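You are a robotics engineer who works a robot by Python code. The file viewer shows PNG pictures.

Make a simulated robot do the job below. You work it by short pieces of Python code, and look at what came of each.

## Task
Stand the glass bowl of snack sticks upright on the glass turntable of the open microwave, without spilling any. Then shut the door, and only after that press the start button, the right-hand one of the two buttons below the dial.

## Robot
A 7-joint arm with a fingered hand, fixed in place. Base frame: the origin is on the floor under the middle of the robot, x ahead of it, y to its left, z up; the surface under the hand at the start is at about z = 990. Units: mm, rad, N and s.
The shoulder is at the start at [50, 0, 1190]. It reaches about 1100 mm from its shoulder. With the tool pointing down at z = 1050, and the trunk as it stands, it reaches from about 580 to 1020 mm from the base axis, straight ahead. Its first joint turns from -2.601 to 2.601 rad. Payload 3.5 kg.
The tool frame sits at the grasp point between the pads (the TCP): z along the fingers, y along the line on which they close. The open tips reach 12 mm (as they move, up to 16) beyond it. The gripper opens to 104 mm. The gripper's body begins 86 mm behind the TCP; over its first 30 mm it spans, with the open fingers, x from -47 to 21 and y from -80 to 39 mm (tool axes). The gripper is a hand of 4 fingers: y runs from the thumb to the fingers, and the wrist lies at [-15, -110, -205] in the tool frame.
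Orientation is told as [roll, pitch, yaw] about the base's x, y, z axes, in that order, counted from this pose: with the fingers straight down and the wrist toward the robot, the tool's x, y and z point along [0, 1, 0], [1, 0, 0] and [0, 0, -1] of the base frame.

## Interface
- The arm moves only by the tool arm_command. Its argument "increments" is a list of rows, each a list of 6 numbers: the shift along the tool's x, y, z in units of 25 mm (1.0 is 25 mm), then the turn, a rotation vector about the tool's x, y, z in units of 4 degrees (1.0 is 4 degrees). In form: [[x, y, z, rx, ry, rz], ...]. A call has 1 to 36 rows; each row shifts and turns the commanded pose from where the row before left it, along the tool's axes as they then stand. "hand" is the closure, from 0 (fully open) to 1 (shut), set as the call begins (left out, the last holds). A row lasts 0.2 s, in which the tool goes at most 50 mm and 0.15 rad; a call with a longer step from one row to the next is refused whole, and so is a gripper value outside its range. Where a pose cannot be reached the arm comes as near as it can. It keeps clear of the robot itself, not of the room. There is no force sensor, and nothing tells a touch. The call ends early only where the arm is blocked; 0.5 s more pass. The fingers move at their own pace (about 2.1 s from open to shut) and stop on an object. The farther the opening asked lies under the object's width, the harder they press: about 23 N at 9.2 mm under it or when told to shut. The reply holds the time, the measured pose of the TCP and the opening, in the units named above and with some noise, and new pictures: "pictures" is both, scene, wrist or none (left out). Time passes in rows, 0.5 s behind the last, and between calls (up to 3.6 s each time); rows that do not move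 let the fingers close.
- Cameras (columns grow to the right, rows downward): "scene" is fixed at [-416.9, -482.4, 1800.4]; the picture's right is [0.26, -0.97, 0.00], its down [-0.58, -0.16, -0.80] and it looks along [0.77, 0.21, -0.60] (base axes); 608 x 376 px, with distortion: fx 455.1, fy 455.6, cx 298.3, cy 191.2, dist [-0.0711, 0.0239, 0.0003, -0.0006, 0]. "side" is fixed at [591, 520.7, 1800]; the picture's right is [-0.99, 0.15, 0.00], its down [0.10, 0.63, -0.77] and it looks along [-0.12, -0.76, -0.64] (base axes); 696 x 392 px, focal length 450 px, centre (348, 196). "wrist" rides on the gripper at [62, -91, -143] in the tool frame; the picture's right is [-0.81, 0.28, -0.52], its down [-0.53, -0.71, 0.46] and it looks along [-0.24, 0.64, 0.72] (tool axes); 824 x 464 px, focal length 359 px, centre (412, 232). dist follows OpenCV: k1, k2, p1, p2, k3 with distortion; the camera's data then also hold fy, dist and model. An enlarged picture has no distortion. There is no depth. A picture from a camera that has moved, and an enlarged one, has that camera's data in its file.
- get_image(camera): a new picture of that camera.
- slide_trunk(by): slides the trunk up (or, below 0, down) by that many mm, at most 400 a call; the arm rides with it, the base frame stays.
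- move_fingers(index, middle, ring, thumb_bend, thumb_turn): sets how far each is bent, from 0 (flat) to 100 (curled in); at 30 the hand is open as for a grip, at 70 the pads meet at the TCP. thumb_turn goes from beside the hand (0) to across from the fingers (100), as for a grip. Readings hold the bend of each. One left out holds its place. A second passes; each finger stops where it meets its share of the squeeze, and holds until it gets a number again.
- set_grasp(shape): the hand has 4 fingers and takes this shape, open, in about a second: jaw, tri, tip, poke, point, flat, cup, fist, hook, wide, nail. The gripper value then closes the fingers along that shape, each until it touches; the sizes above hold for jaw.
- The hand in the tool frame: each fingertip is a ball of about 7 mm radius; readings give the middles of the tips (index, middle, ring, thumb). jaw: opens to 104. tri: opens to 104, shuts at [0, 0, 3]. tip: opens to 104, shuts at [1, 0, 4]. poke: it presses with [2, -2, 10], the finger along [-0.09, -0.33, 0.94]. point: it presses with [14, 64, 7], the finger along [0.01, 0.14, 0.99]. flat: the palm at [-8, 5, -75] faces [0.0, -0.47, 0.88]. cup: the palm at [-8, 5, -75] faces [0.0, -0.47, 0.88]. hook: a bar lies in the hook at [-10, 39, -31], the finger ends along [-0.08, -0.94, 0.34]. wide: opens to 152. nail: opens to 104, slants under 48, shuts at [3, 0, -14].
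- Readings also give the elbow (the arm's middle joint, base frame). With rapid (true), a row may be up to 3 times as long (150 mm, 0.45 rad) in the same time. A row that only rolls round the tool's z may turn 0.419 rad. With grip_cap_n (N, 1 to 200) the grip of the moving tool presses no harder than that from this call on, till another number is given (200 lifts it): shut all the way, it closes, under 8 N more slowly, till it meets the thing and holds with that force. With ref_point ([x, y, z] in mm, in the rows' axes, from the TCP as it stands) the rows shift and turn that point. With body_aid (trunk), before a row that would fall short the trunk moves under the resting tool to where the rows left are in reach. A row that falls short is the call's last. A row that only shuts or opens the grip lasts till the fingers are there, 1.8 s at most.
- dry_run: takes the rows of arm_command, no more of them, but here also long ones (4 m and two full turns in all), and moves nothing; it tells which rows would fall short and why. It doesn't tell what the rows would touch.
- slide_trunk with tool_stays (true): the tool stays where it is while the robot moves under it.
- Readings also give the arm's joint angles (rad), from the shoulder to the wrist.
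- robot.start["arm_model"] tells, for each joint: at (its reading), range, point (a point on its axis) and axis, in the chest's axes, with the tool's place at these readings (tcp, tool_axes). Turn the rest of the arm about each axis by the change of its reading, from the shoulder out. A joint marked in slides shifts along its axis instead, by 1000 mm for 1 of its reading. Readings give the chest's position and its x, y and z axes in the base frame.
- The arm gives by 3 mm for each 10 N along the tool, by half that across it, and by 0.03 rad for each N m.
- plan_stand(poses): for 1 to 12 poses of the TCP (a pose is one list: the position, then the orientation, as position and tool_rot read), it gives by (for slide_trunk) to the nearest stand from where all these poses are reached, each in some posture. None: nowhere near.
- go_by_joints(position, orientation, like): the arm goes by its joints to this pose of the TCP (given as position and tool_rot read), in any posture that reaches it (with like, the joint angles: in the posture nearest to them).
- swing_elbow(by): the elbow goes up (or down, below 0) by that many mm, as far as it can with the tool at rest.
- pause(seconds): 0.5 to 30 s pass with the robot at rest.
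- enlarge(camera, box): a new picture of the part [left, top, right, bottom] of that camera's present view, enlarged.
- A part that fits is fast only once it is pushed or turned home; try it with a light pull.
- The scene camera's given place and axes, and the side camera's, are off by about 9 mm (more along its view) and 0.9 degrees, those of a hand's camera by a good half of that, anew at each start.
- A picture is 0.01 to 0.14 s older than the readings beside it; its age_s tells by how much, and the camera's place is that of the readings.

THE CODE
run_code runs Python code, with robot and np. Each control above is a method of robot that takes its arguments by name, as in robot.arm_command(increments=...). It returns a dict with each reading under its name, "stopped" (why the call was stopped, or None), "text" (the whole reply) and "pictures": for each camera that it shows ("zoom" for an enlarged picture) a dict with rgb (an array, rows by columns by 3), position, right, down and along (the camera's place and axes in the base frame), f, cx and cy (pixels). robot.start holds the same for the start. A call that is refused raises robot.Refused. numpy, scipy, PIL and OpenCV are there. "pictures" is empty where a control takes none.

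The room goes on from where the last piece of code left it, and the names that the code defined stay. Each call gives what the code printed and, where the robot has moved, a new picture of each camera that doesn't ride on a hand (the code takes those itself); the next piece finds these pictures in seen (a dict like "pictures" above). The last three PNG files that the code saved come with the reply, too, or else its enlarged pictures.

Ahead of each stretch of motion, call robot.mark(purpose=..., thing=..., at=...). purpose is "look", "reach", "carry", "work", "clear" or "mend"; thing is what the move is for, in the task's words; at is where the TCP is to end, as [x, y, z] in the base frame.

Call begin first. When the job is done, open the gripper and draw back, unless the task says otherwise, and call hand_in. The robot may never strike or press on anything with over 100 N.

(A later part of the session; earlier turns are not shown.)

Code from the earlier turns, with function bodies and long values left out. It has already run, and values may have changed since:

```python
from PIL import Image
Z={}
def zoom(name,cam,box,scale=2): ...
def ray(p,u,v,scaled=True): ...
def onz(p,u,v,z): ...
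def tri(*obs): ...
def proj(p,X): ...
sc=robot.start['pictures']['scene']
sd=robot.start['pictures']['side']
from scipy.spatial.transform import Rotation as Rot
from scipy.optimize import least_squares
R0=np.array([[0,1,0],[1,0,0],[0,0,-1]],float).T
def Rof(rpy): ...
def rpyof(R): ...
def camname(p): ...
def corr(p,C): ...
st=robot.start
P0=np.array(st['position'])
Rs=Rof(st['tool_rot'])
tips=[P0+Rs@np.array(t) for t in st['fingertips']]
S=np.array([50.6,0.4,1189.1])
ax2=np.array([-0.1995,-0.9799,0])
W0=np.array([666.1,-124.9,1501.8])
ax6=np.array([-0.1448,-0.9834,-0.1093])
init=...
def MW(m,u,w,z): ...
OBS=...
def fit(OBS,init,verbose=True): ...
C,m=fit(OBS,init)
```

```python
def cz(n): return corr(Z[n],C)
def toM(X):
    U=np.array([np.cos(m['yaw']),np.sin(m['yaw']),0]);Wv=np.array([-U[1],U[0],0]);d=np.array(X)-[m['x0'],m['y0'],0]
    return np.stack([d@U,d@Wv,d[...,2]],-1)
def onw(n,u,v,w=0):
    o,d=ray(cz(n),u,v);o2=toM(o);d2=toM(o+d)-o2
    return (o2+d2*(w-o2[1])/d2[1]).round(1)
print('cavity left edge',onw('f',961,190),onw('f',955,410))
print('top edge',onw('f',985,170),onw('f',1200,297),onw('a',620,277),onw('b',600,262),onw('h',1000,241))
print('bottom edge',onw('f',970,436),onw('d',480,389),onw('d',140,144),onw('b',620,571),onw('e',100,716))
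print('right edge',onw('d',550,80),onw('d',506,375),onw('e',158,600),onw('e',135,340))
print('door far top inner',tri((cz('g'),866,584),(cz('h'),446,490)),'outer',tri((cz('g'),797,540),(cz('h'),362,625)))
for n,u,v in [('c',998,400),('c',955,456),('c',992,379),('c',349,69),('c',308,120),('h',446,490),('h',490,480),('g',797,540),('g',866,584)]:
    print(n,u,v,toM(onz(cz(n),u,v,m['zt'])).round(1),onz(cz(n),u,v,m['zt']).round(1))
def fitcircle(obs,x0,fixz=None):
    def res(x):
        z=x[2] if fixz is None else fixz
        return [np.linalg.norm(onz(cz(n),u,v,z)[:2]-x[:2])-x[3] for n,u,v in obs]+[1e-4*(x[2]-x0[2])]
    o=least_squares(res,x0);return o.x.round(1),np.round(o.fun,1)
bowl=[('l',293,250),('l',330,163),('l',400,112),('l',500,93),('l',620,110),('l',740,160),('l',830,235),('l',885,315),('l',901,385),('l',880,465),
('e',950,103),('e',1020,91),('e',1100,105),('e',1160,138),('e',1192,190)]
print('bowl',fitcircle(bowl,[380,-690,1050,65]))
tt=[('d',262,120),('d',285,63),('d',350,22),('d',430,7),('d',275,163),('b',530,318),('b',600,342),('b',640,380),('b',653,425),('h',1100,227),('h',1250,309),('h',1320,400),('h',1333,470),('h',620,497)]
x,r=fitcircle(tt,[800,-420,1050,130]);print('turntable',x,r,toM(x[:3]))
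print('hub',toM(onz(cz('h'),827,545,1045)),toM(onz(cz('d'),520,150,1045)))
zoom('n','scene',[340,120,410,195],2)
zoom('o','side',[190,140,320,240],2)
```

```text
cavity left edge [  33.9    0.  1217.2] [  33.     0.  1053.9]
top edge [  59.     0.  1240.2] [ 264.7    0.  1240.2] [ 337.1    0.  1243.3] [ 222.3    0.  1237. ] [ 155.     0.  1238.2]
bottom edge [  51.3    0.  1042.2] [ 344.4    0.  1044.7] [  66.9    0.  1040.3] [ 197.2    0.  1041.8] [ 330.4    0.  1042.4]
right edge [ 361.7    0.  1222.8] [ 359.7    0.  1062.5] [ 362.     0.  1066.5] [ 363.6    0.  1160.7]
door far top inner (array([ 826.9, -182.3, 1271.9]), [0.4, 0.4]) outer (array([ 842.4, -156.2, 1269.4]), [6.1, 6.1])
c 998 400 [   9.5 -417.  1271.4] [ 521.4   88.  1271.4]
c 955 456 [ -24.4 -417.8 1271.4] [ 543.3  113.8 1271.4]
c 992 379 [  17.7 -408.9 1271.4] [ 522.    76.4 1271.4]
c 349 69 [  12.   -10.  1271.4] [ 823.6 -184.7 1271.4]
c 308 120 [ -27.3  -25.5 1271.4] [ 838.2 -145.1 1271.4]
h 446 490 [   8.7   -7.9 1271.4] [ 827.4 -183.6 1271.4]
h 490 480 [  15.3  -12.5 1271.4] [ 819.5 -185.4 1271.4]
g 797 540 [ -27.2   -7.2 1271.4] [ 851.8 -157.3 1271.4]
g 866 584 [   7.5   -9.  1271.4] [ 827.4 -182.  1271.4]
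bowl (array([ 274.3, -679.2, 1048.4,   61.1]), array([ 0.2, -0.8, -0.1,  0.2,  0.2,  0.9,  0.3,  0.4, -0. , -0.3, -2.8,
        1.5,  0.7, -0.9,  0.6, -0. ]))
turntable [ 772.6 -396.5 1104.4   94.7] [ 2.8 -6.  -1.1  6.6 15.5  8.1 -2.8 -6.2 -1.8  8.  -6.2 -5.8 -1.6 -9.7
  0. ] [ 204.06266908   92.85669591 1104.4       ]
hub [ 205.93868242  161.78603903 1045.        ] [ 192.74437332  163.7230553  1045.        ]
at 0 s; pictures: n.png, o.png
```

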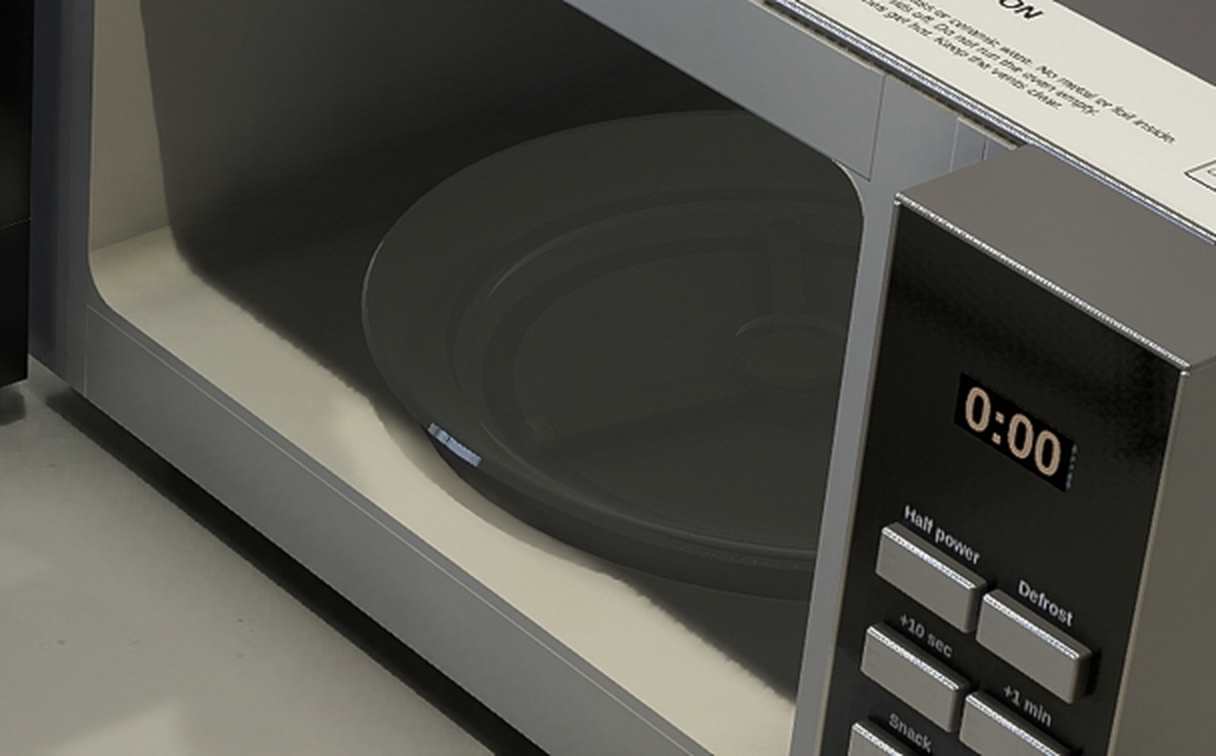

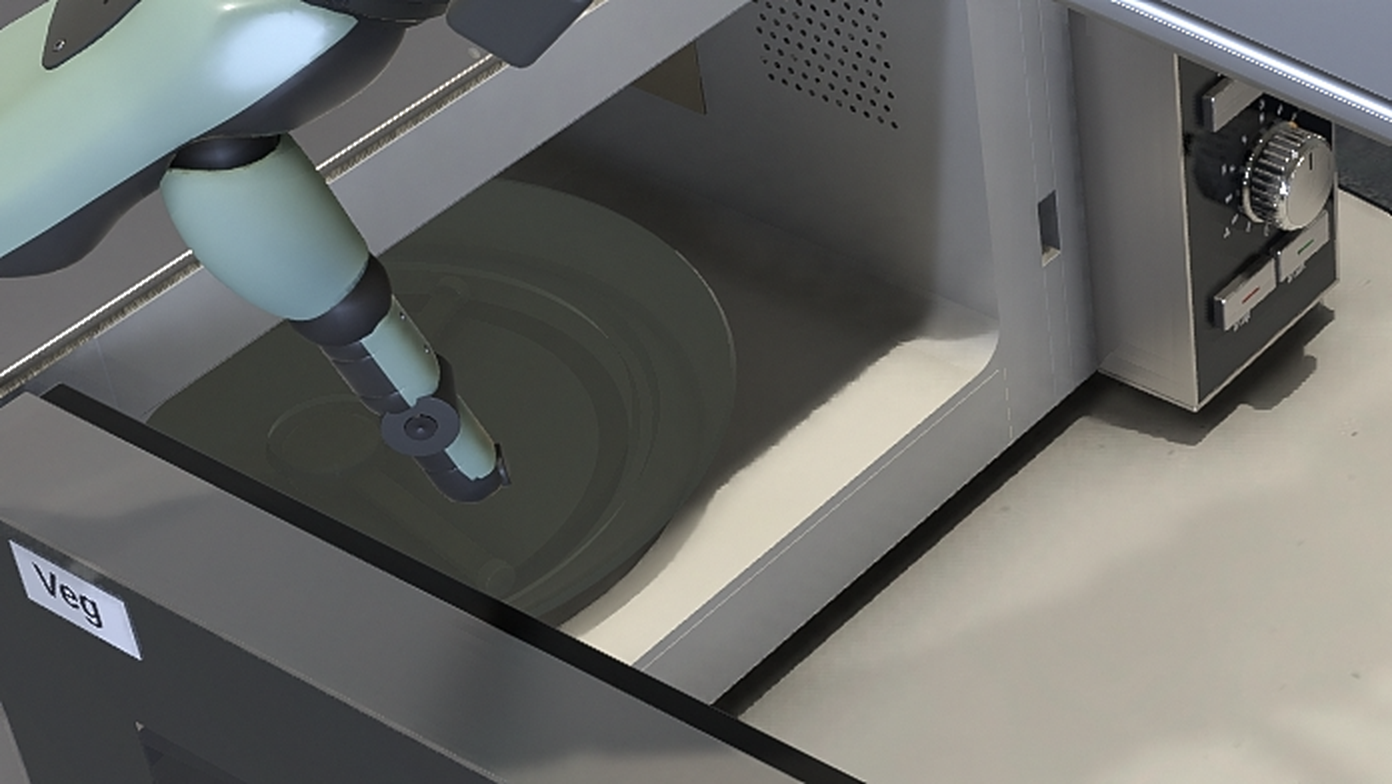

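```python
tt=[('n',362,300),('n',383,238),('n',450,178),('n',560,132),('n',700,112),('n',375,365),('n',430,428),('n',480,464),
('o',510,180),('o',600,204),('o',680,252),('o',725,315),('o',735,370),('o',720,440),('o',148,415)]
for z in [1050,1055,1060,1065,1070]:
    x,r=fitcircle(tt,[820,-440,z,130],z);print(z,x,r,toM(x[:3]).round(1))
X,e=tri((cz('n'),800,340),(cz('o'),325,432));print(toM(X),e)
X,e=tri((cz('n'),537,430),(cz('o'),500,574));print('roller',toM(X),e)
# sizes
j=cz('j')
def scale_at(p,X): return ((X-p['position'])@p['along'])/(p['f']*p['scale'])
s=scale_at(j,W0-35*ax6);print('wrist disc radius',s*183)
cam=P0+Rs@np.array([62,-91,-143]);print(proj(j,cam),scale_at(j,cam)*150)
fl=P0+Rs@(np.array([-15,-110,-205])+85*np.array([0,.6,.8]));print(proj(j,fl),scale_at(j,fl)*340/2)
# bowl base
l=cz('l')
for z in [990,993,1000,1010]:
    print(z,[round(np.linalg.norm(onz(l,u,v,z)[:2]-[274.3,-679.2]),1) for u,v in [(620,636),(500,616),(400,555),(700,618)]])
print('bowl in M',toM(np.array([274.3,-679.2,1048])))
print('table edge',[toM(onz(cz('a'),u,v,990)).round(0) for u,v in [(100,460),(370,756),(135,445),(410,750)]])
print('shoulder in M',toM(S))
```

```text
1050 [ 820.7 -431.3 1050.   136.6] [  0.5   8.   15.4  22.7  26.3  -6.2 -14.4 -18.7  18.5  15.    9.3   2.8
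  -2.4  -8.  -68.9   0. ] [ 198.   151.9 1050. ]
1055 [ 816.  -428.5 1055.   132.6] [  0.3   6.9  13.7  20.8  24.8  -5.2 -11.9 -15.2  17.1  13.3   7.7   1.6
  -3.   -7.5 -63.6   0. ] [ 199.1  146.5 1055. ]
1060 [ 811.3 -425.5 1060.   128.6] [  0.1   5.7  11.9  18.9  23.3  -4.2  -9.4 -11.7  15.8  11.7   6.1   0.4
  -3.5  -7.  -58.2   0. ] [ 200.  141. 1060.]
1065 [ 806.6 -422.4 1065.   124.8] [ -0.2   4.4   9.9  16.8  21.8  -3.1  -6.8  -8.1  14.6  10.1   4.4  -0.8
  -4.   -6.4 -52.4   0. ] [ 200.8  135.5 1065. ]
1070 [ 801.8 -419.2 1070.   120.9] [ -0.6   3.    7.8  14.7  20.2  -2.1  -4.2  -4.4  13.4   8.5   2.8  -2.
  -4.6  -5.9 -46.5   0. ] [ 201.6  129.8 1070. ]
[ 197.5184786   152.65789632 1057.5       ] [0.8, 0.8]
roller [ 183.01769336   60.70830563 1049.6       ] [0.4, 0.4]
wrist disc radius 34.65334932698125
[[534.48883657 768.08880309]] 28.77716066913482
[[402.2559408  603.73051838]] 35.58610256718881
990 [np.float64(39.6), np.float64(38.2), np.float64(38.8), np.float64(42.7)]
993 [np.float64(41.5), np.float64(40.7), np.float64(41.0), np.float64(43.7)]
1000 [np.float64(46.3), np.float64(46.6), np.float64(46.3), np.float64(46.4)]
1010 [np.float64(53.5), np.float64(55.1), np.float64(54.1), np.float64(51.3)]
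bowl in M [ 746.63872102  -91.08190216 1048.        ]
table edge [array([   2., -237.,  990.]), array([ 410., -251.,  990.]), array([  -1., -202.,  990.]), array([ 420., -225.,  990.])]
shoulder in M [ 388.09316799 -710.22884466 1189.1       ]
at 0 s; pictures: none, as the robot has not moved
```

```python
tt=tt[:-1]
x,r=fitcircle(tt,[820,-440,1060,130]);print(x,r,toM(x[:3]).round(1))
from PIL import ImageDraw
def overlay(n,curves,out,p=None):
    p=cz(n) if p is None else p; s=p.get('scale',1)
    im=Image.fromarray(p['rgb']);im=im.resize((im.width*s,im.height*s),Image.LANCZOS);d=ImageDraw.Draw(im)
    for X,col in curves:
        for u,v in proj(p,X): d.ellipse([u-1.5,v-1.5,u+1.5,v+1.5],fill=col)
    im.save(out)
def circ(c,r,n=48):
    t=np.linspace(0,2*np.pi,n,endpoint=False);return np.array(c)+r*np.c_[np.cos(t),np.sin(t),0*t]
overlay('n',[(circ(x[:3],x[3]),'red'),(circ([x[0],x[1],1057],100),'yellow')],'ov1.png')
overlay('o',[(circ(x[:3],x[3]),'red'),(circ([x[0],x[1],1057],100),'yellow')],'ov2.png')
bc=np.array([274.3,-679.2,0])
overlay('l',[(circ(bc+[0,0,1048],61),'red'),(circ(bc+[0,0,1020],55),'yellow'),(circ(bc+[0,0,1000],44),'cyan')],'ov3.png')
```

```text
[ 820.  -431.1 1066.2  134.3] [ 0.2  0.  -0.5  0.1 -0.2  1.1 -0.  -0.4  0.1  0.3  0.2 -0.1 -0.4 -0.3
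  0. ] [ 198.4  151.3 1066.2]
at 0 s; pictures: ov1.png, ov2.png, ov3.png
```

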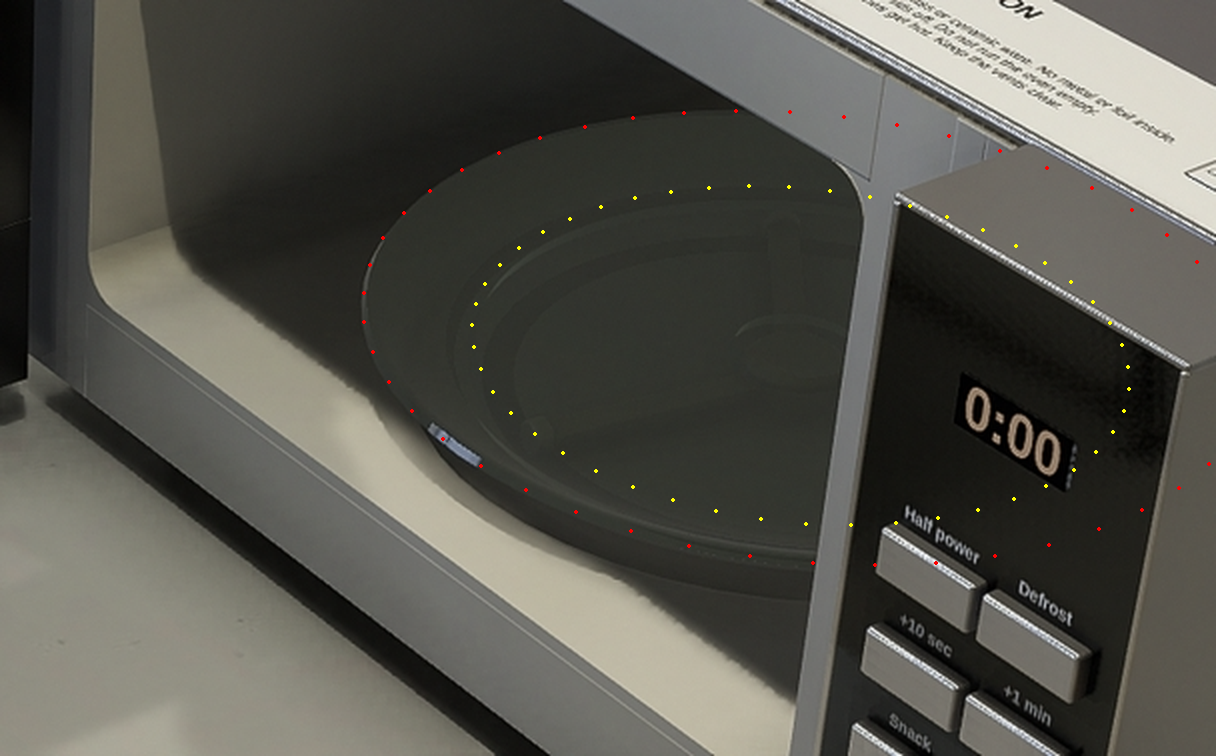

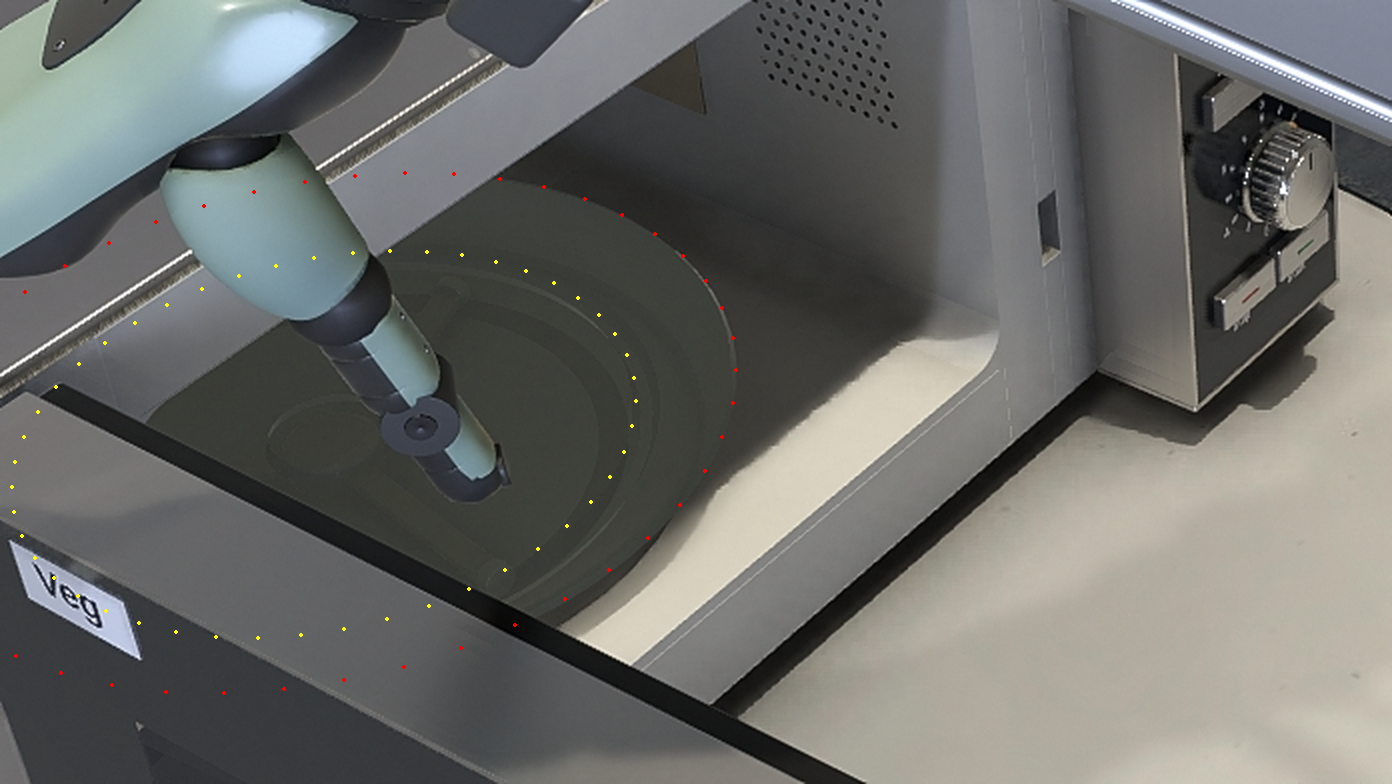

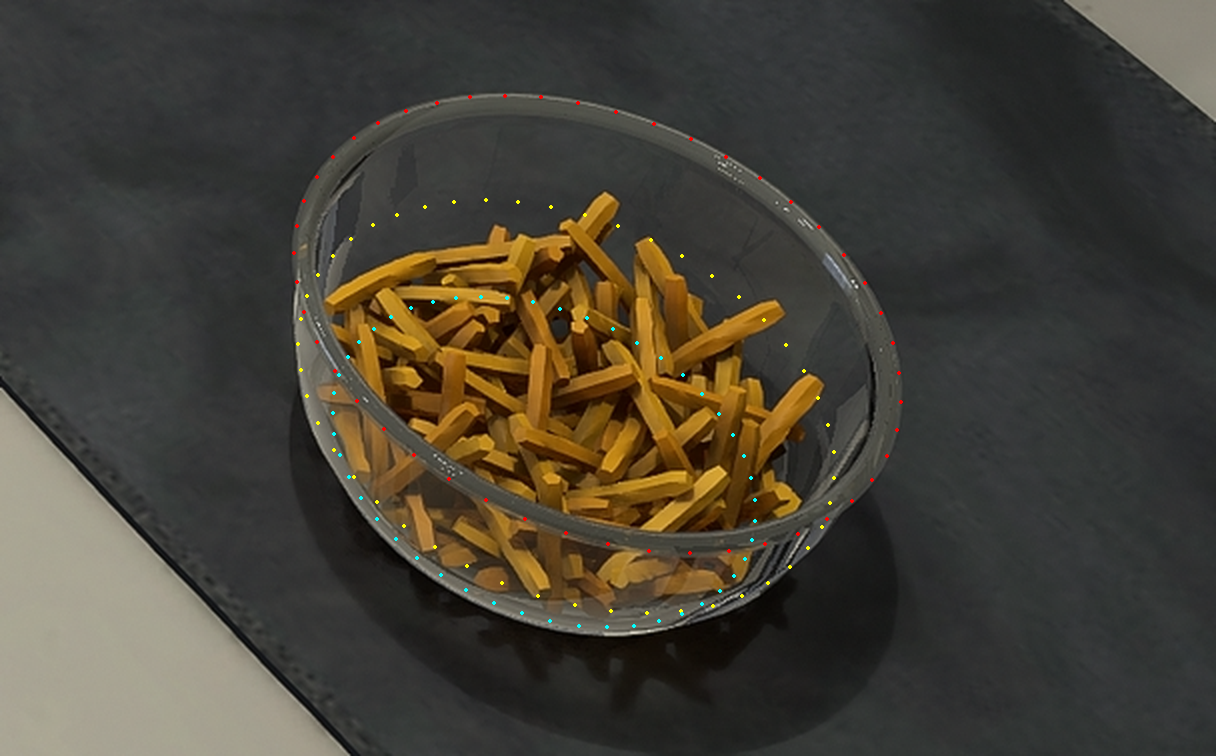

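```python
AM=robot.start['arm_model'];at=np.array(AM['at']);PT=np.array(AM['point']);AX=np.array(AM['axis']);AX/=np.linalg.norm(AX,axis=1)[:,None];RG=np.array(AM['range'])
T0=np.eye(4);T0[:3,:3]=Rot.from_matrix(np.array(AM['tool_axes']).T).as_matrix();T0[:3,3]=AM['tcp']
chest=np.array(robot.start['chest position'])
def fk(q,ch=None):
    T=np.eye(4);T[:3,3]=chest if ch is None else ch
    for i in range(7):
        E=np.eye(4);d=q[i]-at[i]
        if AM['slides'][i]: E[:3,3]=AX[i]*1000*d
        else:
            R=Rot.from_rotvec(AX[i]*d).as_matrix();E[:3,:3]=R;E[:3,3]=PT[i]-R@PT[i]
        T=T@E
    T=T@T0;return T[:3,3],T[:3,:3]
def q7(x): return np.array([x[0],x[1],x[2]/2,x[2]/2,x[3],x[4],x[5]])
def q6(q): return np.array([q[0],q[1],q[2]+q[3],q[4],q[5],q[6]])
def ik(P,R,x0):
    def res(x):
        p,r=fk(q7(x));return np.r_[(p-P)/200,Rot.from_matrix(r@R.T).as_rotvec(),1e-4*(x-x0)]
    o=least_squares(res,x0);return o.x
def side(psi,th):
    psi,th=np.radians([psi,th]);f=np.array([np.cos(psi),np.sin(psi),0]);up=np.array([0,0,1.])
    z=f*np.cos(th)-up*np.sin(th);x=f*np.sin(th)+up*np.cos(th);return np.c_[x,np.cross(z,x),z]
BODY=[((0,10,-85),26),((-22,10,-85),26),((-12,-25,-105),35),((-15,-59,-137),38),((-15,-80,-165),38),((-15,-110,-205),50),((66,-98,-152),22),((58,-115,-172),20),((0,-45,-85),21)]
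def fingers(g):
    zt=3-16*((g-104)/48) if g>104 else 3; y=g/2+7;S_=[]
    for x,xk in [(6,12),(-11,-11),(-28,-35)]:
        S_+=[((x,y,zt),8),(((x+xk)/2,(y+40)/2+12,(zt-62)/2),11),((xk,35,-65),12)]
    S_+=[((0,-y,zt),9),((0,-(y+45)/2-3,(zt-85)/2),14)]
    return S_
WR=np.array([-15,-110,-205.])
BOX={'table':((-700,1500),(-245,600),(900,992)),'mw_top':((0,502),(0,318),(1239,1272)),'mw_bot':((0,502),(0,318),(990,1042)),'mw_left':((0,33),(0,318),(990,1272)),
'mw_right':((362,502),(0,318),(990,1272)),'mw_back':((0,502),(298,318),(990,1272)),'panel':((412,503),(-50,0),(1000,1272)),'dial':((438,478),(-66,-44),(1073,1113)),
'ttrim':((120,280),(17,40),(1042,1067)),'tt':((64,332),(40,285),(1042,1060)),
'door':((-28,18),(-420,-5),(1003,1272)),'handle':((-75,-25),(-410,-365),(1015,1262))}
def spheres(P,R,hand,bowl=None):
    L=[(P+R@np.array(c),r,'h%d'%i) for i,(c,r) in enumerate(BODY)]+[(P+R@np.array(c),r,'f%d'%i) for i,(c,r) in enumerate(hand)]
    Wp=P+R@WR;Sh=chest+[50.3,-.3,.6];d=Sh-Wp;n=np.linalg.norm(d);d/=n
    L+=[(Wp+d*s,50 if s<110 else 58,'arm%d'%s) for s in np.arange(70,n-50,40)]
    if bowl is not None:
        B=P+R@bowl
        L+=[(c,3,'rim') for c in circ(B+[0,0,56],59,12)]+[(c,3,'base') for c in circ(B+[0,0,3],38,12)]
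    return L
def clear(P,R,hand,bowl=None,boxes=None,top=3):
    L=spheres(P,R,hand,bowl);X=toM(np.array([l[0] for l in L]));rr=np.array([l[1] for l in L]);out=[]
    for k,bx in (boxes or BOX).items():
        bx=np.array(bx,float);dd=np.maximum(bx[:,0]-X,X-bx[:,1]);d=np.linalg.norm(np.maximum(dd,0),axis=1)+np.minimum(dd.max(1),0)-rr
        i=d.argmin();out.append((round(float(d[i])),k,L[i][2]))
    return sorted(out)[:top]
x_start=q6(np.array(robot.start['joint angles']))
TH=18
for psi in [-55,-65,-75]:
    R=side(psi,TH);P=np.array([274.3,-679.2,1036]);x=ik(P,R,np.array([1,1.4,.1,-1.5,.6,0]));print(psi,x.round(2),clear(P,R,fingers(152)))
for psi in [-10,-20,-30]:
    R=side(psi,TH);P=np.array([820,-431,1104]);x=ik(P,R,np.array([.5,1.4,.3,-1.5,.6,0]));print(psi,x.round(2),clear(P,R,fingers(152),top=5))
```

```text
-55 [ 1.16  1.36  0.11  1.71  0.46 -0.23] [(13, 'table', 'f6'), (155, 'panel', 'f9'), (169, 'dial', 'h7')]
-65 [ 1.08  1.37  0.12  1.72  0.7  -0.18] [(13, 'table', 'f6'), (132, 'panel', 'h7'), (137, 'dial', 'h5')]
-75 [ 1.02  1.38  0.15 -4.54  0.93 -0.14] [(13, 'table', 'f6'), (98, 'dial', 'h5'), (100, 'panel', 'h7')]
-10 [ 0.45  1.52  0.26  2.06  0.43 -0.62] [(4, 'mw_top', 'h6'), (13, 'tt', 'f6'), (24, 'ttrim', 'h2'), (31, 'mw_bot', 'f6'), (66, 'mw_right', 'f7')]
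-20 [ 0.4   1.52  0.27  1.92  0.64 -0.44] [(3, 'mw_top', 'h6'), (13, 'tt', 'f6'), (23, 'ttrim', 'h2'), (31, 'mw_bot', 'f6'), (68, 'mw_right', 'f7')]
-30 [ 0.35  1.52  0.29  1.86  0.86 -0.34] [(3, 'mw_top', 'h6'), (13, 'tt', 'f6'), (23, 'ttrim', 'h2'), (31, 'mw_bot', 'f6'), (63, 'door', 'h5')]
at 0 s; pictures: none, as the robot has not moved
```

```python
def ontool(n,u,v,xt,P=P0,R=Rs):
    o,d=ray(cz(n),u,v);o2=R.T@(o-P);d2=R.T@d;return (o2+d2*(xt-o2[0])/d2[0]).round(1)
def tritool(*obs,P=P0,R=Rs):
    X,e=tri(*[(cz(n),u,v) for n,u,v in obs]);return (R.T@(X-P)).round(1),e
print('index PIP',tritool(('h',322,520),('g',555,335)),'DIP',tritool(('h',310,630),('g',570,412)))
print('thumb IP',tritool(('h',945,505),('g',470,545)),'MCP',tritool(('h',843,372),('g',469,395)))
for nm,u,v,xt in [('iMCP',335,305,14),('palm pad',470,343,10),('palm mid',600,225,5),('thumb base in',617,235,0),('thumb mid in',700,368,0)]: print(nm,ontool('h',u,v,xt))
for u,v in [(575,690),(582,612),(648,662),(497,720),(570,772),(628,597),(545,565)]: print('cam',[ontool('j',u,v,xt) for xt in (55,65,75)])
```

```text
index PIP (array([  9.1,  45.6, -35.2]), [1.1, 1.1]) DIP (array([  8.2,  54. , -11.7]), [1.4, 1.4])
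thumb IP (array([  1.3, -53.5, -19.2]), [0.7, 0.7]) MCP (array([  4. , -42.5, -52. ]), [1.0, 1.0])
iMCP [ 14.   30.2 -80.5]
palm pad [ 10.   12.9 -67.9]
palm mid [  5.  -11.1 -85.3]
thumb base in [  0.  -11.9 -79.7]
thumb mid in [  0.  -19.2 -51.5]
cam [array([  55. , -100.3, -155.3]), array([  65. , -101.7, -161.3]), array([  75. , -103.1, -167.4])]
cam [array([  55. , -104.3, -172.1]), array([  65. , -105.6, -177.9]), array([  75. , -106.9, -183.6])]
cam [array([  55. , -114.8, -160.1]), array([  65. , -115.9, -166.1]), array([  75. , -117. , -172.1])]
cam [array([  55. ,  -84.7, -150. ]), array([  65. ,  -86.4, -156.2]), array([  75. ,  -88.1, -162.4])]
cam [array([  55. ,  -96.4, -136.9]), array([  65. ,  -97.8, -143.3]), array([  75. ,  -99.3, -149.7])]
cam [array([  55. , -113.2, -174.5]), array([  65. , -114.4, -180.2]), array([  75. , -115.5, -186. ])]
cam [array([  55. ,  -99.2, -182.6]), array([  65. , -100.6, -188.2]), array([  75. , -102. , -193.8])]
at 0 s; pictures: none, as the robot has not moved
```

```python
BODY[6]=((63,-100,-156),17);BODY[7]=((58,-110,-180),14)
def rows_from(P,R,poses):
    rows=[]
    for p,r in poses:
        rows.append(list(R.T@(p-P)/25)+list(Rot.from_matrix(R.T@r).as_rotvec()/np.radians(4)));P,R=p,r
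    return np.array(rows)
def rowstats(rows): return 'n=%d maxstep %.1f mm %.3f rad'%(len(rows),np.linalg.norm(rows[:,:3],axis=1).max()*25,np.linalg.norm(rows[:,3:],axis=1).max()*np.radians(4))
def ease(n,a=.22):
    t=(np.arange(n)+.5)/n;v=np.minimum(1,np.minimum(t,1-t)/a);v=np.sin(v*np.pi/2);return np.cumsum(v)/v.sum()
def resample(f,n,a=.22,N=400):
    ts=np.linspace(0,1,N);ps=[f(t) for t in ts]
    ds=[np.hypot(np.linalg.norm(ps[i+1][0]-ps[i][0])/50,Rot.from_matrix(ps[i][1].T@ps[i+1][1]).magnitude()/.15) for i in range(N-1)]
    s=np.r_[0,np.cumsum(ds)];tq=np.interp(ease(n,a)*s[-1],s,ts)
    return [f(t) for t in tq],tq
TH=15;PSI=-60;Rg=side(PSI,TH)
Bc=np.array([274.3,-679.2,992.5]);fw=np.array([np.cos(np.radians(PSI)),np.sin(np.radians(PSI)),0])
Pg=Bc+[0,0,42.5]-3*fw
Ppre=Pg-85*fw+[0,0,45]
x_pre=ik(Ppre,Rg,np.array([1,1.4,.1,1.6,.6,0]));print(x_pre.round(3))
def bez(ctrl,t):
    c=[np.array(x,float) for x in ctrl]
    while len(c)>1:c=[(1-t)*a+t*b for a,b in zip(c[:-1],c[1:])]
    return c[0]
x1=x_start+(x_pre-x_start)*.33;x1[1]=2.06;x1[2]=.17
x2=x_start+(x_pre-x_start)*.75;x2[1]=1.85;x2[2]=.02;x2[0]=1.05
fj=lambda t:bez([x_start,x1,x2,x_pre],t)
poses,tq=resample(lambda t:fk(q7(fj(t))),32)
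for (p,r),t in zip(poses,tq): print(p.round(),toM(p).round(),fj(t).round(2),clear(p,r,fingers(152),top=2))
rows=rows_from(P0,Rs,poses);print(rowstats(rows))
print(robot.dry_run(increments=rows.round(4).tolist())['text'])
```

```text
[ 1.134  1.401  0.018  1.692  0.567 -0.17 ]
[ 777. -112. 1298.] [ -11.  -93. 1298.] [ 0.21  2.03  0.3   0.13 -1.39 -0.18] [(35, 'door', 'f6'), (53, 'mw_left', 'f6')]
[ 776. -118. 1300.] [  -6.  -90. 1300.] [ 0.22  2.03  0.29  0.16 -1.35 -0.18] [(38, 'door', 'f6'), (52, 'mw_left', 'f6')]
[ 775. -128. 1304.] [   2.  -84. 1304.] [ 0.25  2.04  0.28  0.2  -1.3  -0.18] [(43, 'door', 'f9'), (52, 'mw_left', 'f6')]
[ 773. -142. 1310.] [  14.  -76. 1310.] [ 0.29  2.03  0.27  0.26 -1.23 -0.18] [(51, 'door', 'f9'), (58, 'mw_left', 'f6')]
[ 769. -160. 1318.] [  30.  -67. 1318.] [ 0.33  2.03  0.25  0.33 -1.14 -0.18] [(62, 'door', 'f9'), (69, 'mw_left', 'f6')]
[ 763. -182. 1326.] [  50.  -57. 1326.] [ 0.38  2.03  0.23  0.4  -1.05 -0.18] [(76, 'door', 'f9'), (83, 'mw_left', 'f6')]
[ 754. -206. 1334.] [  74.  -47. 1334.] [ 0.43  2.02  0.22  0.47 -0.96 -0.18] [(92, 'door', 'f9'), (95, 'mw_top', 'f6')]
[ 744. -231. 1341.] [ 100.  -39. 1341.] [ 0.48  2.01  0.2   0.55 -0.87 -0.18] [(106, 'mw_top', 'f9'), (111, 'door', 'f9')]
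[ 731. -258. 1348.] [ 128.  -31. 1348.] [ 0.52  1.99  0.18  0.62 -0.78 -0.18] [(99, 'mw_top', 'f9'), (131, 'door', 'f9')]
[ 716. -284. 1354.] [ 158.  -24. 1354.] [ 0.57  1.98  0.17  0.68 -0.7  -0.18] [(94, 'mw_top', 'f9'), (152, 'door', 'f9')]
[ 699. -311. 1358.] [ 190.  -19. 1358.] [ 0.61  1.96  0.15  0.75 -0.62 -0.18] [(89, 'mw_top', 'f9'), (146, 'mw_right', 'h2')]
[ 680. -338. 1361.] [ 222.  -15. 1361.] [ 0.65  1.94  0.14  0.81 -0.54 -0.18] [(84, 'mw_top', 'f9'), (127, 'mw_right', 'h1')]
[ 659. -365. 1362.] [ 256.  -13. 1362.] [ 0.7   1.93  0.13  0.87 -0.46 -0.18] [(80, 'mw_top', 'f9'), (111, 'mw_right', 'h1')]
[ 637. -391. 1361.] [ 290.  -12. 1361.] [ 0.73  1.9   0.12  0.93 -0.39 -0.18] [(77, 'mw_top', 'f9'), (94, 'panel', 'h2')]
[ 613. -417. 1358.] [ 325.  -13. 1358.] [ 0.77  1.88  0.11  0.99 -0.32 -0.18] [(74, 'mw_top', 'f9'), (79, 'panel', 'h2')]
[ 588. -441. 1354.] [ 360.  -15. 1354.] [ 0.81  1.86  0.09  1.04 -0.25 -0.18] [(70, 'panel', 'h2'), (72, 'mw_top', 'f9')]
[ 562. -465. 1347.] [ 395.  -19. 1347.] [ 0.84  1.84  0.08  1.1  -0.18 -0.17] [(58, 'panel', 'f10'), (70, 'mw_right', 'f9')]
[ 535. -487. 1338.] [ 430.  -24. 1338.] [ 0.88  1.81  0.08  1.15 -0.11 -0.17] [(37, 'panel', 'f9'), (69, 'mw_right', 'f9')]
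[ 507. -508. 1327.] [ 464.  -31. 1327.] [ 0.91  1.78  0.07  1.2  -0.05 -0.17] [(21, 'panel', 'f9'), (69, 'mw_right', 'f9')]
[ 479. -527. 1313.] [ 497.  -40. 1313.] [ 0.94  1.75  0.06  1.25  0.02 -0.17] [(22, 'panel', 'f9'), (72, 'mw_right', 'f9')]
[ 450. -545. 1298.] [ 529.  -49. 1298.] [ 0.97  1.73  0.05  1.3   0.08 -0.17] [(26, 'panel', 'f9'), (76, 'mw_right', 'f9')]
[ 421. -560. 1280.] [ 560.  -61. 1280.] [ 1.    1.69  0.04  1.35  0.14 -0.17] [(32, 'panel', 'f9'), (82, 'mw_right', 'f9')]
[ 393. -573. 1260.] [ 589.  -73. 1260.] [ 1.02  1.66  0.04  1.4   0.2  -0.17] [(39, 'panel', 'f9'), (89, 'mw_right', 'f9')]
[ 365. -585. 1237.] [ 616.  -87. 1237.] [ 1.04  1.63  0.03  1.45  0.26 -0.17] [(56, 'panel', 'f9'), (102, 'mw_right', 'f9')]
[ 337. -594. 1213.] [ 641. -101. 1213.] [ 1.07  1.59  0.03  1.5   0.32 -0.17] [(76, 'panel', 'f9'), (117, 'dial', 'f9')]
[ 311. -600. 1187.] [ 663. -117. 1187.] [ 1.09  1.55  0.02  1.54  0.38 -0.17] [(97, 'panel', 'f9'), (124, 'dial', 'f9')]
[ 287. -604. 1160.] [ 682. -132. 1160.] [ 1.1   1.51  0.02  1.58  0.43 -0.17] [(117, 'panel', 'f9'), (131, 'table', 'h3')]
[ 267. -606. 1134.] [ 697. -146. 1134.] [ 1.11  1.48  0.02  1.62  0.48 -0.17] [(111, 'table', 'f8'), (134, 'panel', 'f9')]
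[ 251. -605. 1112.] [ 707. -158. 1112.] [ 1.12  1.45  0.02  1.65  0.52 -0.17] [(89, 'table', 'f8'), (147, 'panel', 'f9')]
[ 239. -604. 1095.] [ 714. -167. 1095.] [ 1.13  1.42  0.02  1.67  0.54 -0.17] [(71, 'table', 'f7'), (157, 'panel', 'f9')]
[ 233. -603. 1084.] [ 718. -173. 1084.] [ 1.13  1.41  0.02  1.69  0.56 -0.17] [(60, 'table', 'f7'), (162, 'panel', 'f9')]
[ 230. -603. 1080.] [ 719. -175. 1080.] [ 1.13  1.4   0.02  1.69  0.57 -0.17] [(56, 'table', 'f7'), (164, 'panel', 'f9')]
n=32 maxstep 37.9 mm 0.125 rad
every row is in reach
fingertips at the last pose, as now bent (base frame): [[182.0, -636.0, 1088.0], [179.0, -634.0, 1071.0], [175.0, -627.0, 1056.0], [282.0, -576.0, 1082.0]]
at 0 s; pictures: scene, side
```

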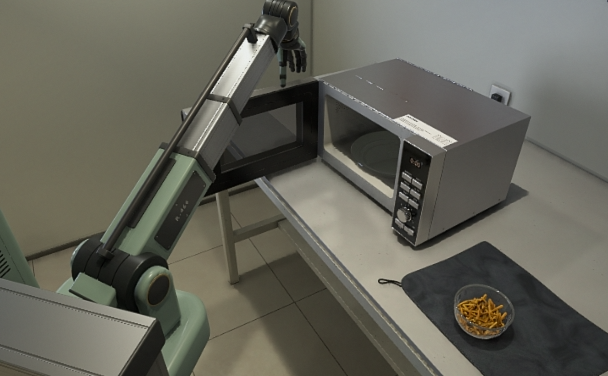

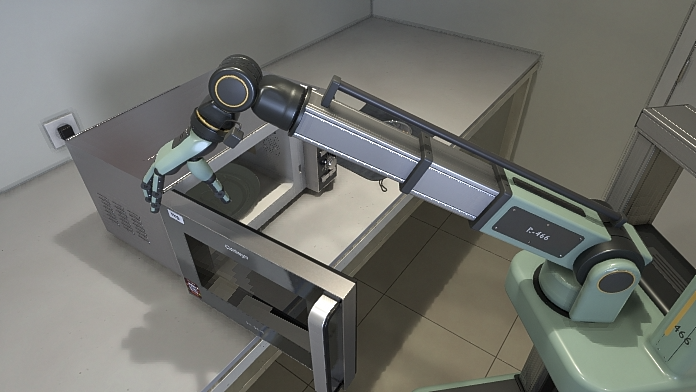

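```python
Ppre=Pg-78*fw+[0,0,40]
x_pre=ik(Ppre,Rg,x_pre);print(x_pre.round(3))
x1=x_start+(x_pre-x_start)*.36;x1[1]=2.08;x1[2]=.14
x2=x_start+(x_pre-x_start)*.85;x2[1]=1.95;x2[2]=.025;x2[0]=1.14
fj=lambda t:bez([x_start,x1,x2,x_pre],t)
poses,tq=resample(lambda t:fk(q7(fj(t))),32)
for (p,r),t in list(zip(poses,tq))[8:]: print(p.round(),fj(t).round(2),clear(p,r,fingers(152),top=1))
rows=rows_from(P0,Rs,poses);print(rowstats(rows))
print(robot.dry_run(increments=rows.round(4).tolist())['text'])
```

```text
[ 1.132  1.393  0.026  1.679  0.567 -0.154]
[ 723. -255. 1373.] [ 0.53  2.03  0.18  0.62 -0.77 -0.17] [(114, 'mw_top', 'f9')]
[ 707. -282. 1384.] [ 0.57  2.02  0.16  0.69 -0.68 -0.17] [(111, 'mw_top', 'f9')]
[ 689. -309. 1393.] [ 0.62  2.01  0.15  0.76 -0.6  -0.17] [(109, 'mw_top', 'f9')]
[ 669. -337. 1400.] [ 0.66  1.99  0.14  0.82 -0.52 -0.17] [(108, 'mw_top', 'f9')]
[ 648. -364. 1405.] [ 0.7   1.98  0.13  0.88 -0.44 -0.17] [(107, 'mw_top', 'f9')]
[ 624. -392. 1408.] [ 0.74  1.96  0.12  0.94 -0.36 -0.17] [(106, 'mw_top', 'f9')]
[ 599. -418. 1408.] [ 0.78  1.95  0.11  1.   -0.28 -0.17] [(105, 'mw_top', 'f9')]
[ 572. -444. 1406.] [ 0.82  1.93  0.1   1.06 -0.21 -0.16] [(104, 'mw_top', 'f9')]
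[ 544. -469. 1401.] [ 0.86  1.9   0.09  1.12 -0.14 -0.16] [(87, 'panel', 'f9')]
[ 516. -493. 1393.] [ 0.89  1.88  0.08  1.17 -0.07 -0.16] [(72, 'panel', 'f9')]
[ 486. -515. 1381.] [ 0.93  1.85  0.07  1.23 -0.   -0.16] [(63, 'panel', 'f9')]
[ 457. -536. 1367.] [ 0.96  1.83  0.06  1.28  0.06 -0.16] [(56, 'panel', 'f9')]
[ 427. -555. 1349.] [ 0.99  1.8   0.06  1.33  0.13 -0.16] [(48, 'panel', 'f9')]
[ 398. -571. 1329.] [ 1.02  1.76  0.05  1.38  0.19 -0.16] [(42, 'panel', 'f9')]
[ 369. -586. 1304.] [ 1.04  1.72  0.04  1.43  0.25 -0.16] [(51, 'panel', 'f9')]
[ 341. -598. 1277.] [ 1.07  1.68  0.04  1.47  0.31 -0.16] [(72, 'panel', 'f9')]
[ 316. -607. 1246.] [ 1.09  1.64  0.03  1.52  0.37 -0.16] [(94, 'panel', 'f9')]
[ 292. -613. 1213.] [ 1.11  1.59  0.03  1.56  0.42 -0.16] [(114, 'panel', 'f9')]
[ 272. -616. 1178.] [ 1.12  1.54  0.03  1.6   0.46 -0.16] [(131, 'panel', 'f9')]
[ 257. -616. 1145.] [ 1.13  1.49  0.03  1.63  0.5  -0.15] [(119, 'table', 'f8')]
[ 246. -614. 1116.] [ 1.13  1.45  0.03  1.65  0.53 -0.15] [(92, 'table', 'f8')]
[ 239. -612. 1094.] [ 1.13  1.42  0.03  1.67  0.55 -0.15] [(70, 'table', 'f7')]
[ 235. -610. 1080.] [ 1.13  1.4   0.03  1.68  0.56 -0.15] [(56, 'table', 'f7')]
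[ 234. -609. 1075.] [ 1.13  1.39  0.03  1.68  0.57 -0.15] [(51, 'table', 'f7')]
n=32 maxstep 41.5 mm 0.130 rad
every row is in reach
fingertips at the last pose, as now bent (base frame): [[186.0, -643.0, 1083.0], [183.0, -641.0, 1066.0], [179.0, -633.0, 1050.0], [286.0, -582.0, 1077.0]]
at 0 s; pictures: scene, side
```

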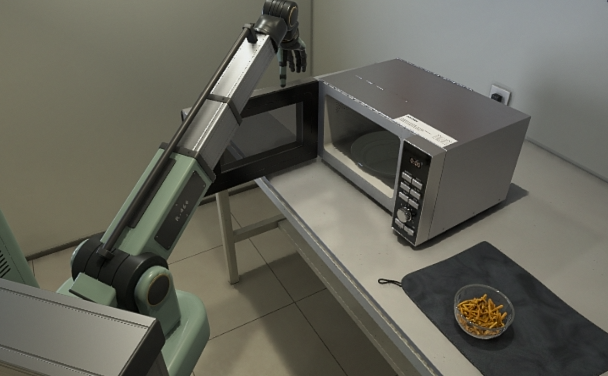

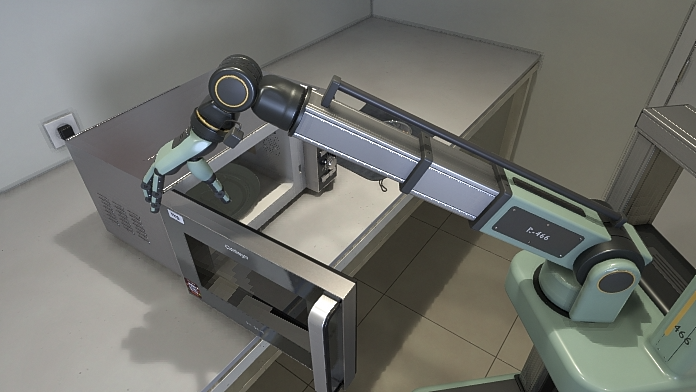

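```python
def show(r):
    print({k:r[k] for k in ['stopped','time_s','position','tool_rot','finger_gap','bend','fingertips','joint angles','chest position'] if k in r})
def upd(r):
    global last,chest
    last=r;chest=np.array(r['chest position']);show(r)
robot.mark(purpose='reach',thing='glass bowl of snack sticks',at=Pg.round().tolist())
r=robot.set_grasp(shape='wide');upd(r)
r=robot.arm_command(increments=rows.round(4).tolist(),hand=0,pictures='wrist');upd(r);print(r['text'][-300:])
Pc,Rc=poses[-1]
print('err',np.array(r['position'])-Pc,Rot.from_matrix(Rof(r['tool_rot'])@Rc.T).as_rotvec())
Z['w1']=r['pictures']['wrist'];Image.fromarray(Z['w1']['rgb']).save('w1.png')
zoom('p','scene',[380,230,540,360],2)
zoom('q','side',[350,90,480,190],2)
```

```text
{'stopped': None, 'time_s': 0.9, 'position': [775.5, -109.7, 1296.1], 'tool_rot': [0.0, -0.002, 0.0], 'finger_gap': 147.8, 'bend': [15.0, 17.0, 16.0, 0.0, 100.0], 'fingertips': [[6.5, 80.9, -12.5], [-11.3, 81.0, -11.2], [-27.7, 80.3, -14.1], [0.1, -82.6, -14.1]], 'joint angles': [0.201, 2.033, 0.124, 0.178, 0.122, -1.398, -0.182], 'chest position': [0.3, 0.7, 1188.5]}
{'stopped': None, 'time_s': 8.7, 'position': [235.1, -610.2, 1075.9], 'tool_rot': [1.314, 0.001, -2.615], 'finger_gap': 152.1, 'bend': [14.0, 16.0, 13.0, 0.0, 100.0], 'fingertips': [[6.1, 81.5, -13.5], [-10.8, 82.3, -12.8], [-27.6, 83.7, -17.3], [-0.9, -84.4, -16.2]], 'joint angles': [1.131, 1.393, 0.002, 0.024, 1.674, 0.565, -0.148], 'chest position': [-0.9, -0.5, 1189.1]}
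[1.131, 1.393, 0.002, 0.024, 1.674, 0.565, -0.148]
elbow: [185.1, -292.1, 1132.8]
joints allow a turn about the tool's z of: [0.873, -4.538]
trunk travel left (down, up): [-675.0, 35.0]
chest position: [-0.9, -0.5, 1189.1]
chest axes: [[1.0, 0.0, 0.0009], [0.0, 1.0, 0.0002], [-0.0009, -0.0002, 1.0]]
err [ 1.3        -1.1480577   0.89999994] [-0.00382774 -0.00337329  0.00299137]
at 9 s; pictures: scene, side, w1.png, p.png, q.png
```

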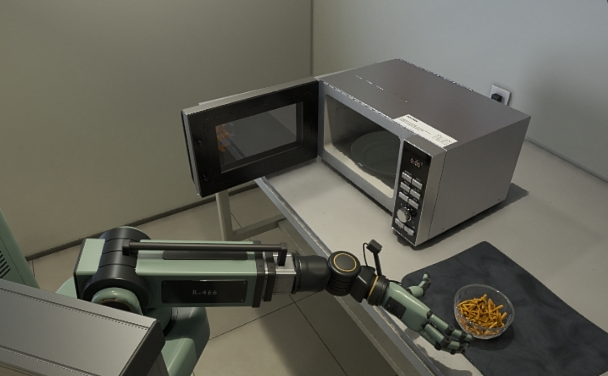

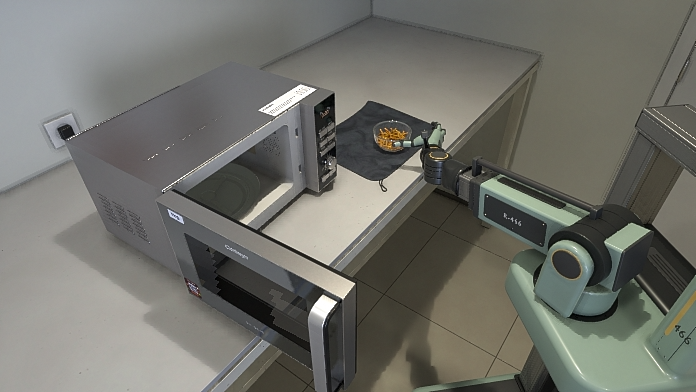

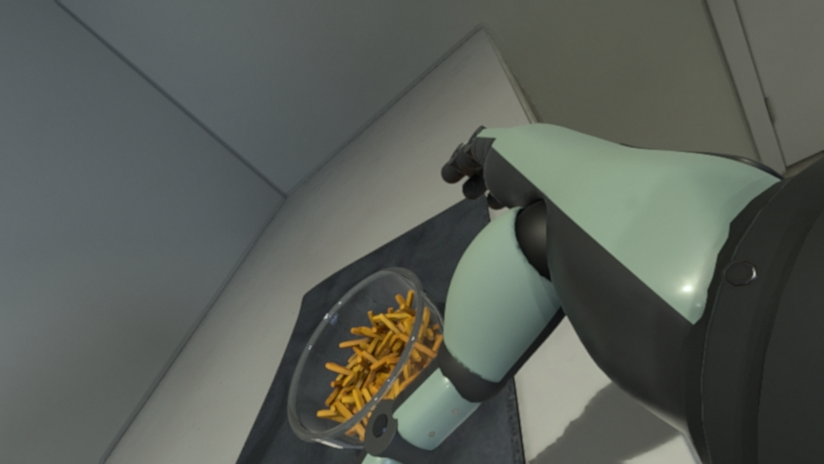

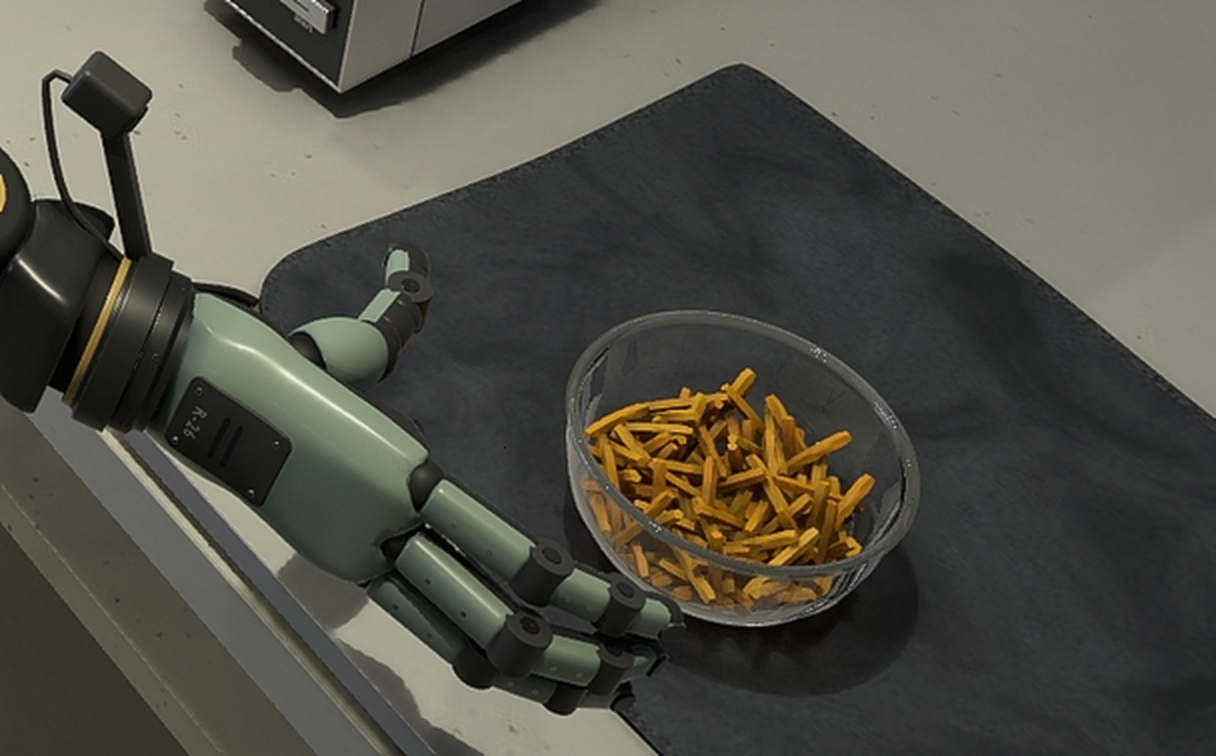

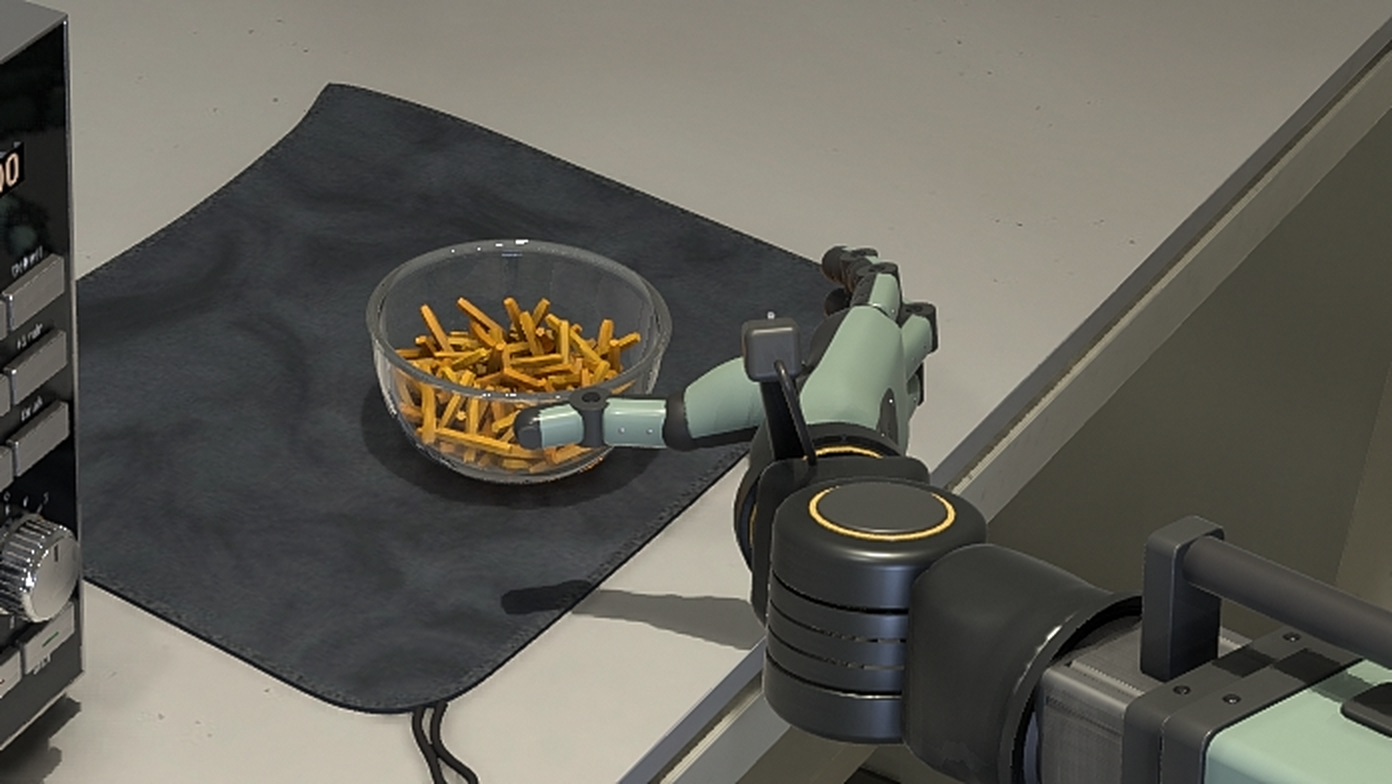

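```python
P1=np.array(last['position']);R1=Rof(last['tool_rot']);tips1=np.array([P1+R1@np.array(t) for t in last['fingertips']])
bowl2=bowl[:10]+[('q',366,325),('q',385,277),('q',440,248),('q',515,239),('q',600,256),('q',655,292),('q',672,330)]
xb,rr=fitcircle(bowl2,[274,-679,1050,61]);print(xb,rr)
cv=[(circ(xb[:3],xb[3]),'red'),(tips1,'cyan'),(np.array([P1+R1@np.array([62,-91,-143])]),'yellow')]
overlay('p',cv,'ov1.png');overlay('q',cv+[(circ([xb[0],xb[1],1020],55),'yellow'),(circ([xb[0],xb[1],993],34),'lime')],'ov2.png')
Z['w1']['scale']=2;overlay('w1',cv[:2],'ov3.png')
print('cam box',tritool(('p',107,95),('q',771,350),P=P1,R=R1))
print('thumb IP',tritool(('p',411,286),('q',591,399),P=P1,R=R1))
print('index PIP',ontool('p',551,557,19,P1,R1),'DIP',ontool('p',628,591,16,P1,R1),'MCP',ontool('p',427,485,14,P1,R1))
print('mid PIP',ontool('p',528,627,-2,P1,R1),'DIP',ontool('p',617,655,-3,P1,R1))
```

```text
[ 274.5 -679.4 1048.6   61.1] [ 0.5 -0.7 -0.2 -0.  -0.2  0.5 -0.2  0.  -0.3 -0.4  0.5 -0.4  0.3  0.7
 -0.3 -0.7  0.9 -0. ]
cam box (array([  64.3, -102. , -160.7]), [0.5, 0.5])
thumb IP (array([  5.9, -65. , -28.4]), [0.4, 0.4])
index PIP [ 19.   67.8 -55.1] DIP [ 16.   80.4 -31.4] MCP [ 14.   32.7 -80.3]
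mid PIP [ -2.   78.2 -60.2] DIP [ -3.   90.3 -32.4]
at 9 s; pictures: ov1.png, ov2.png, ov3.png
```

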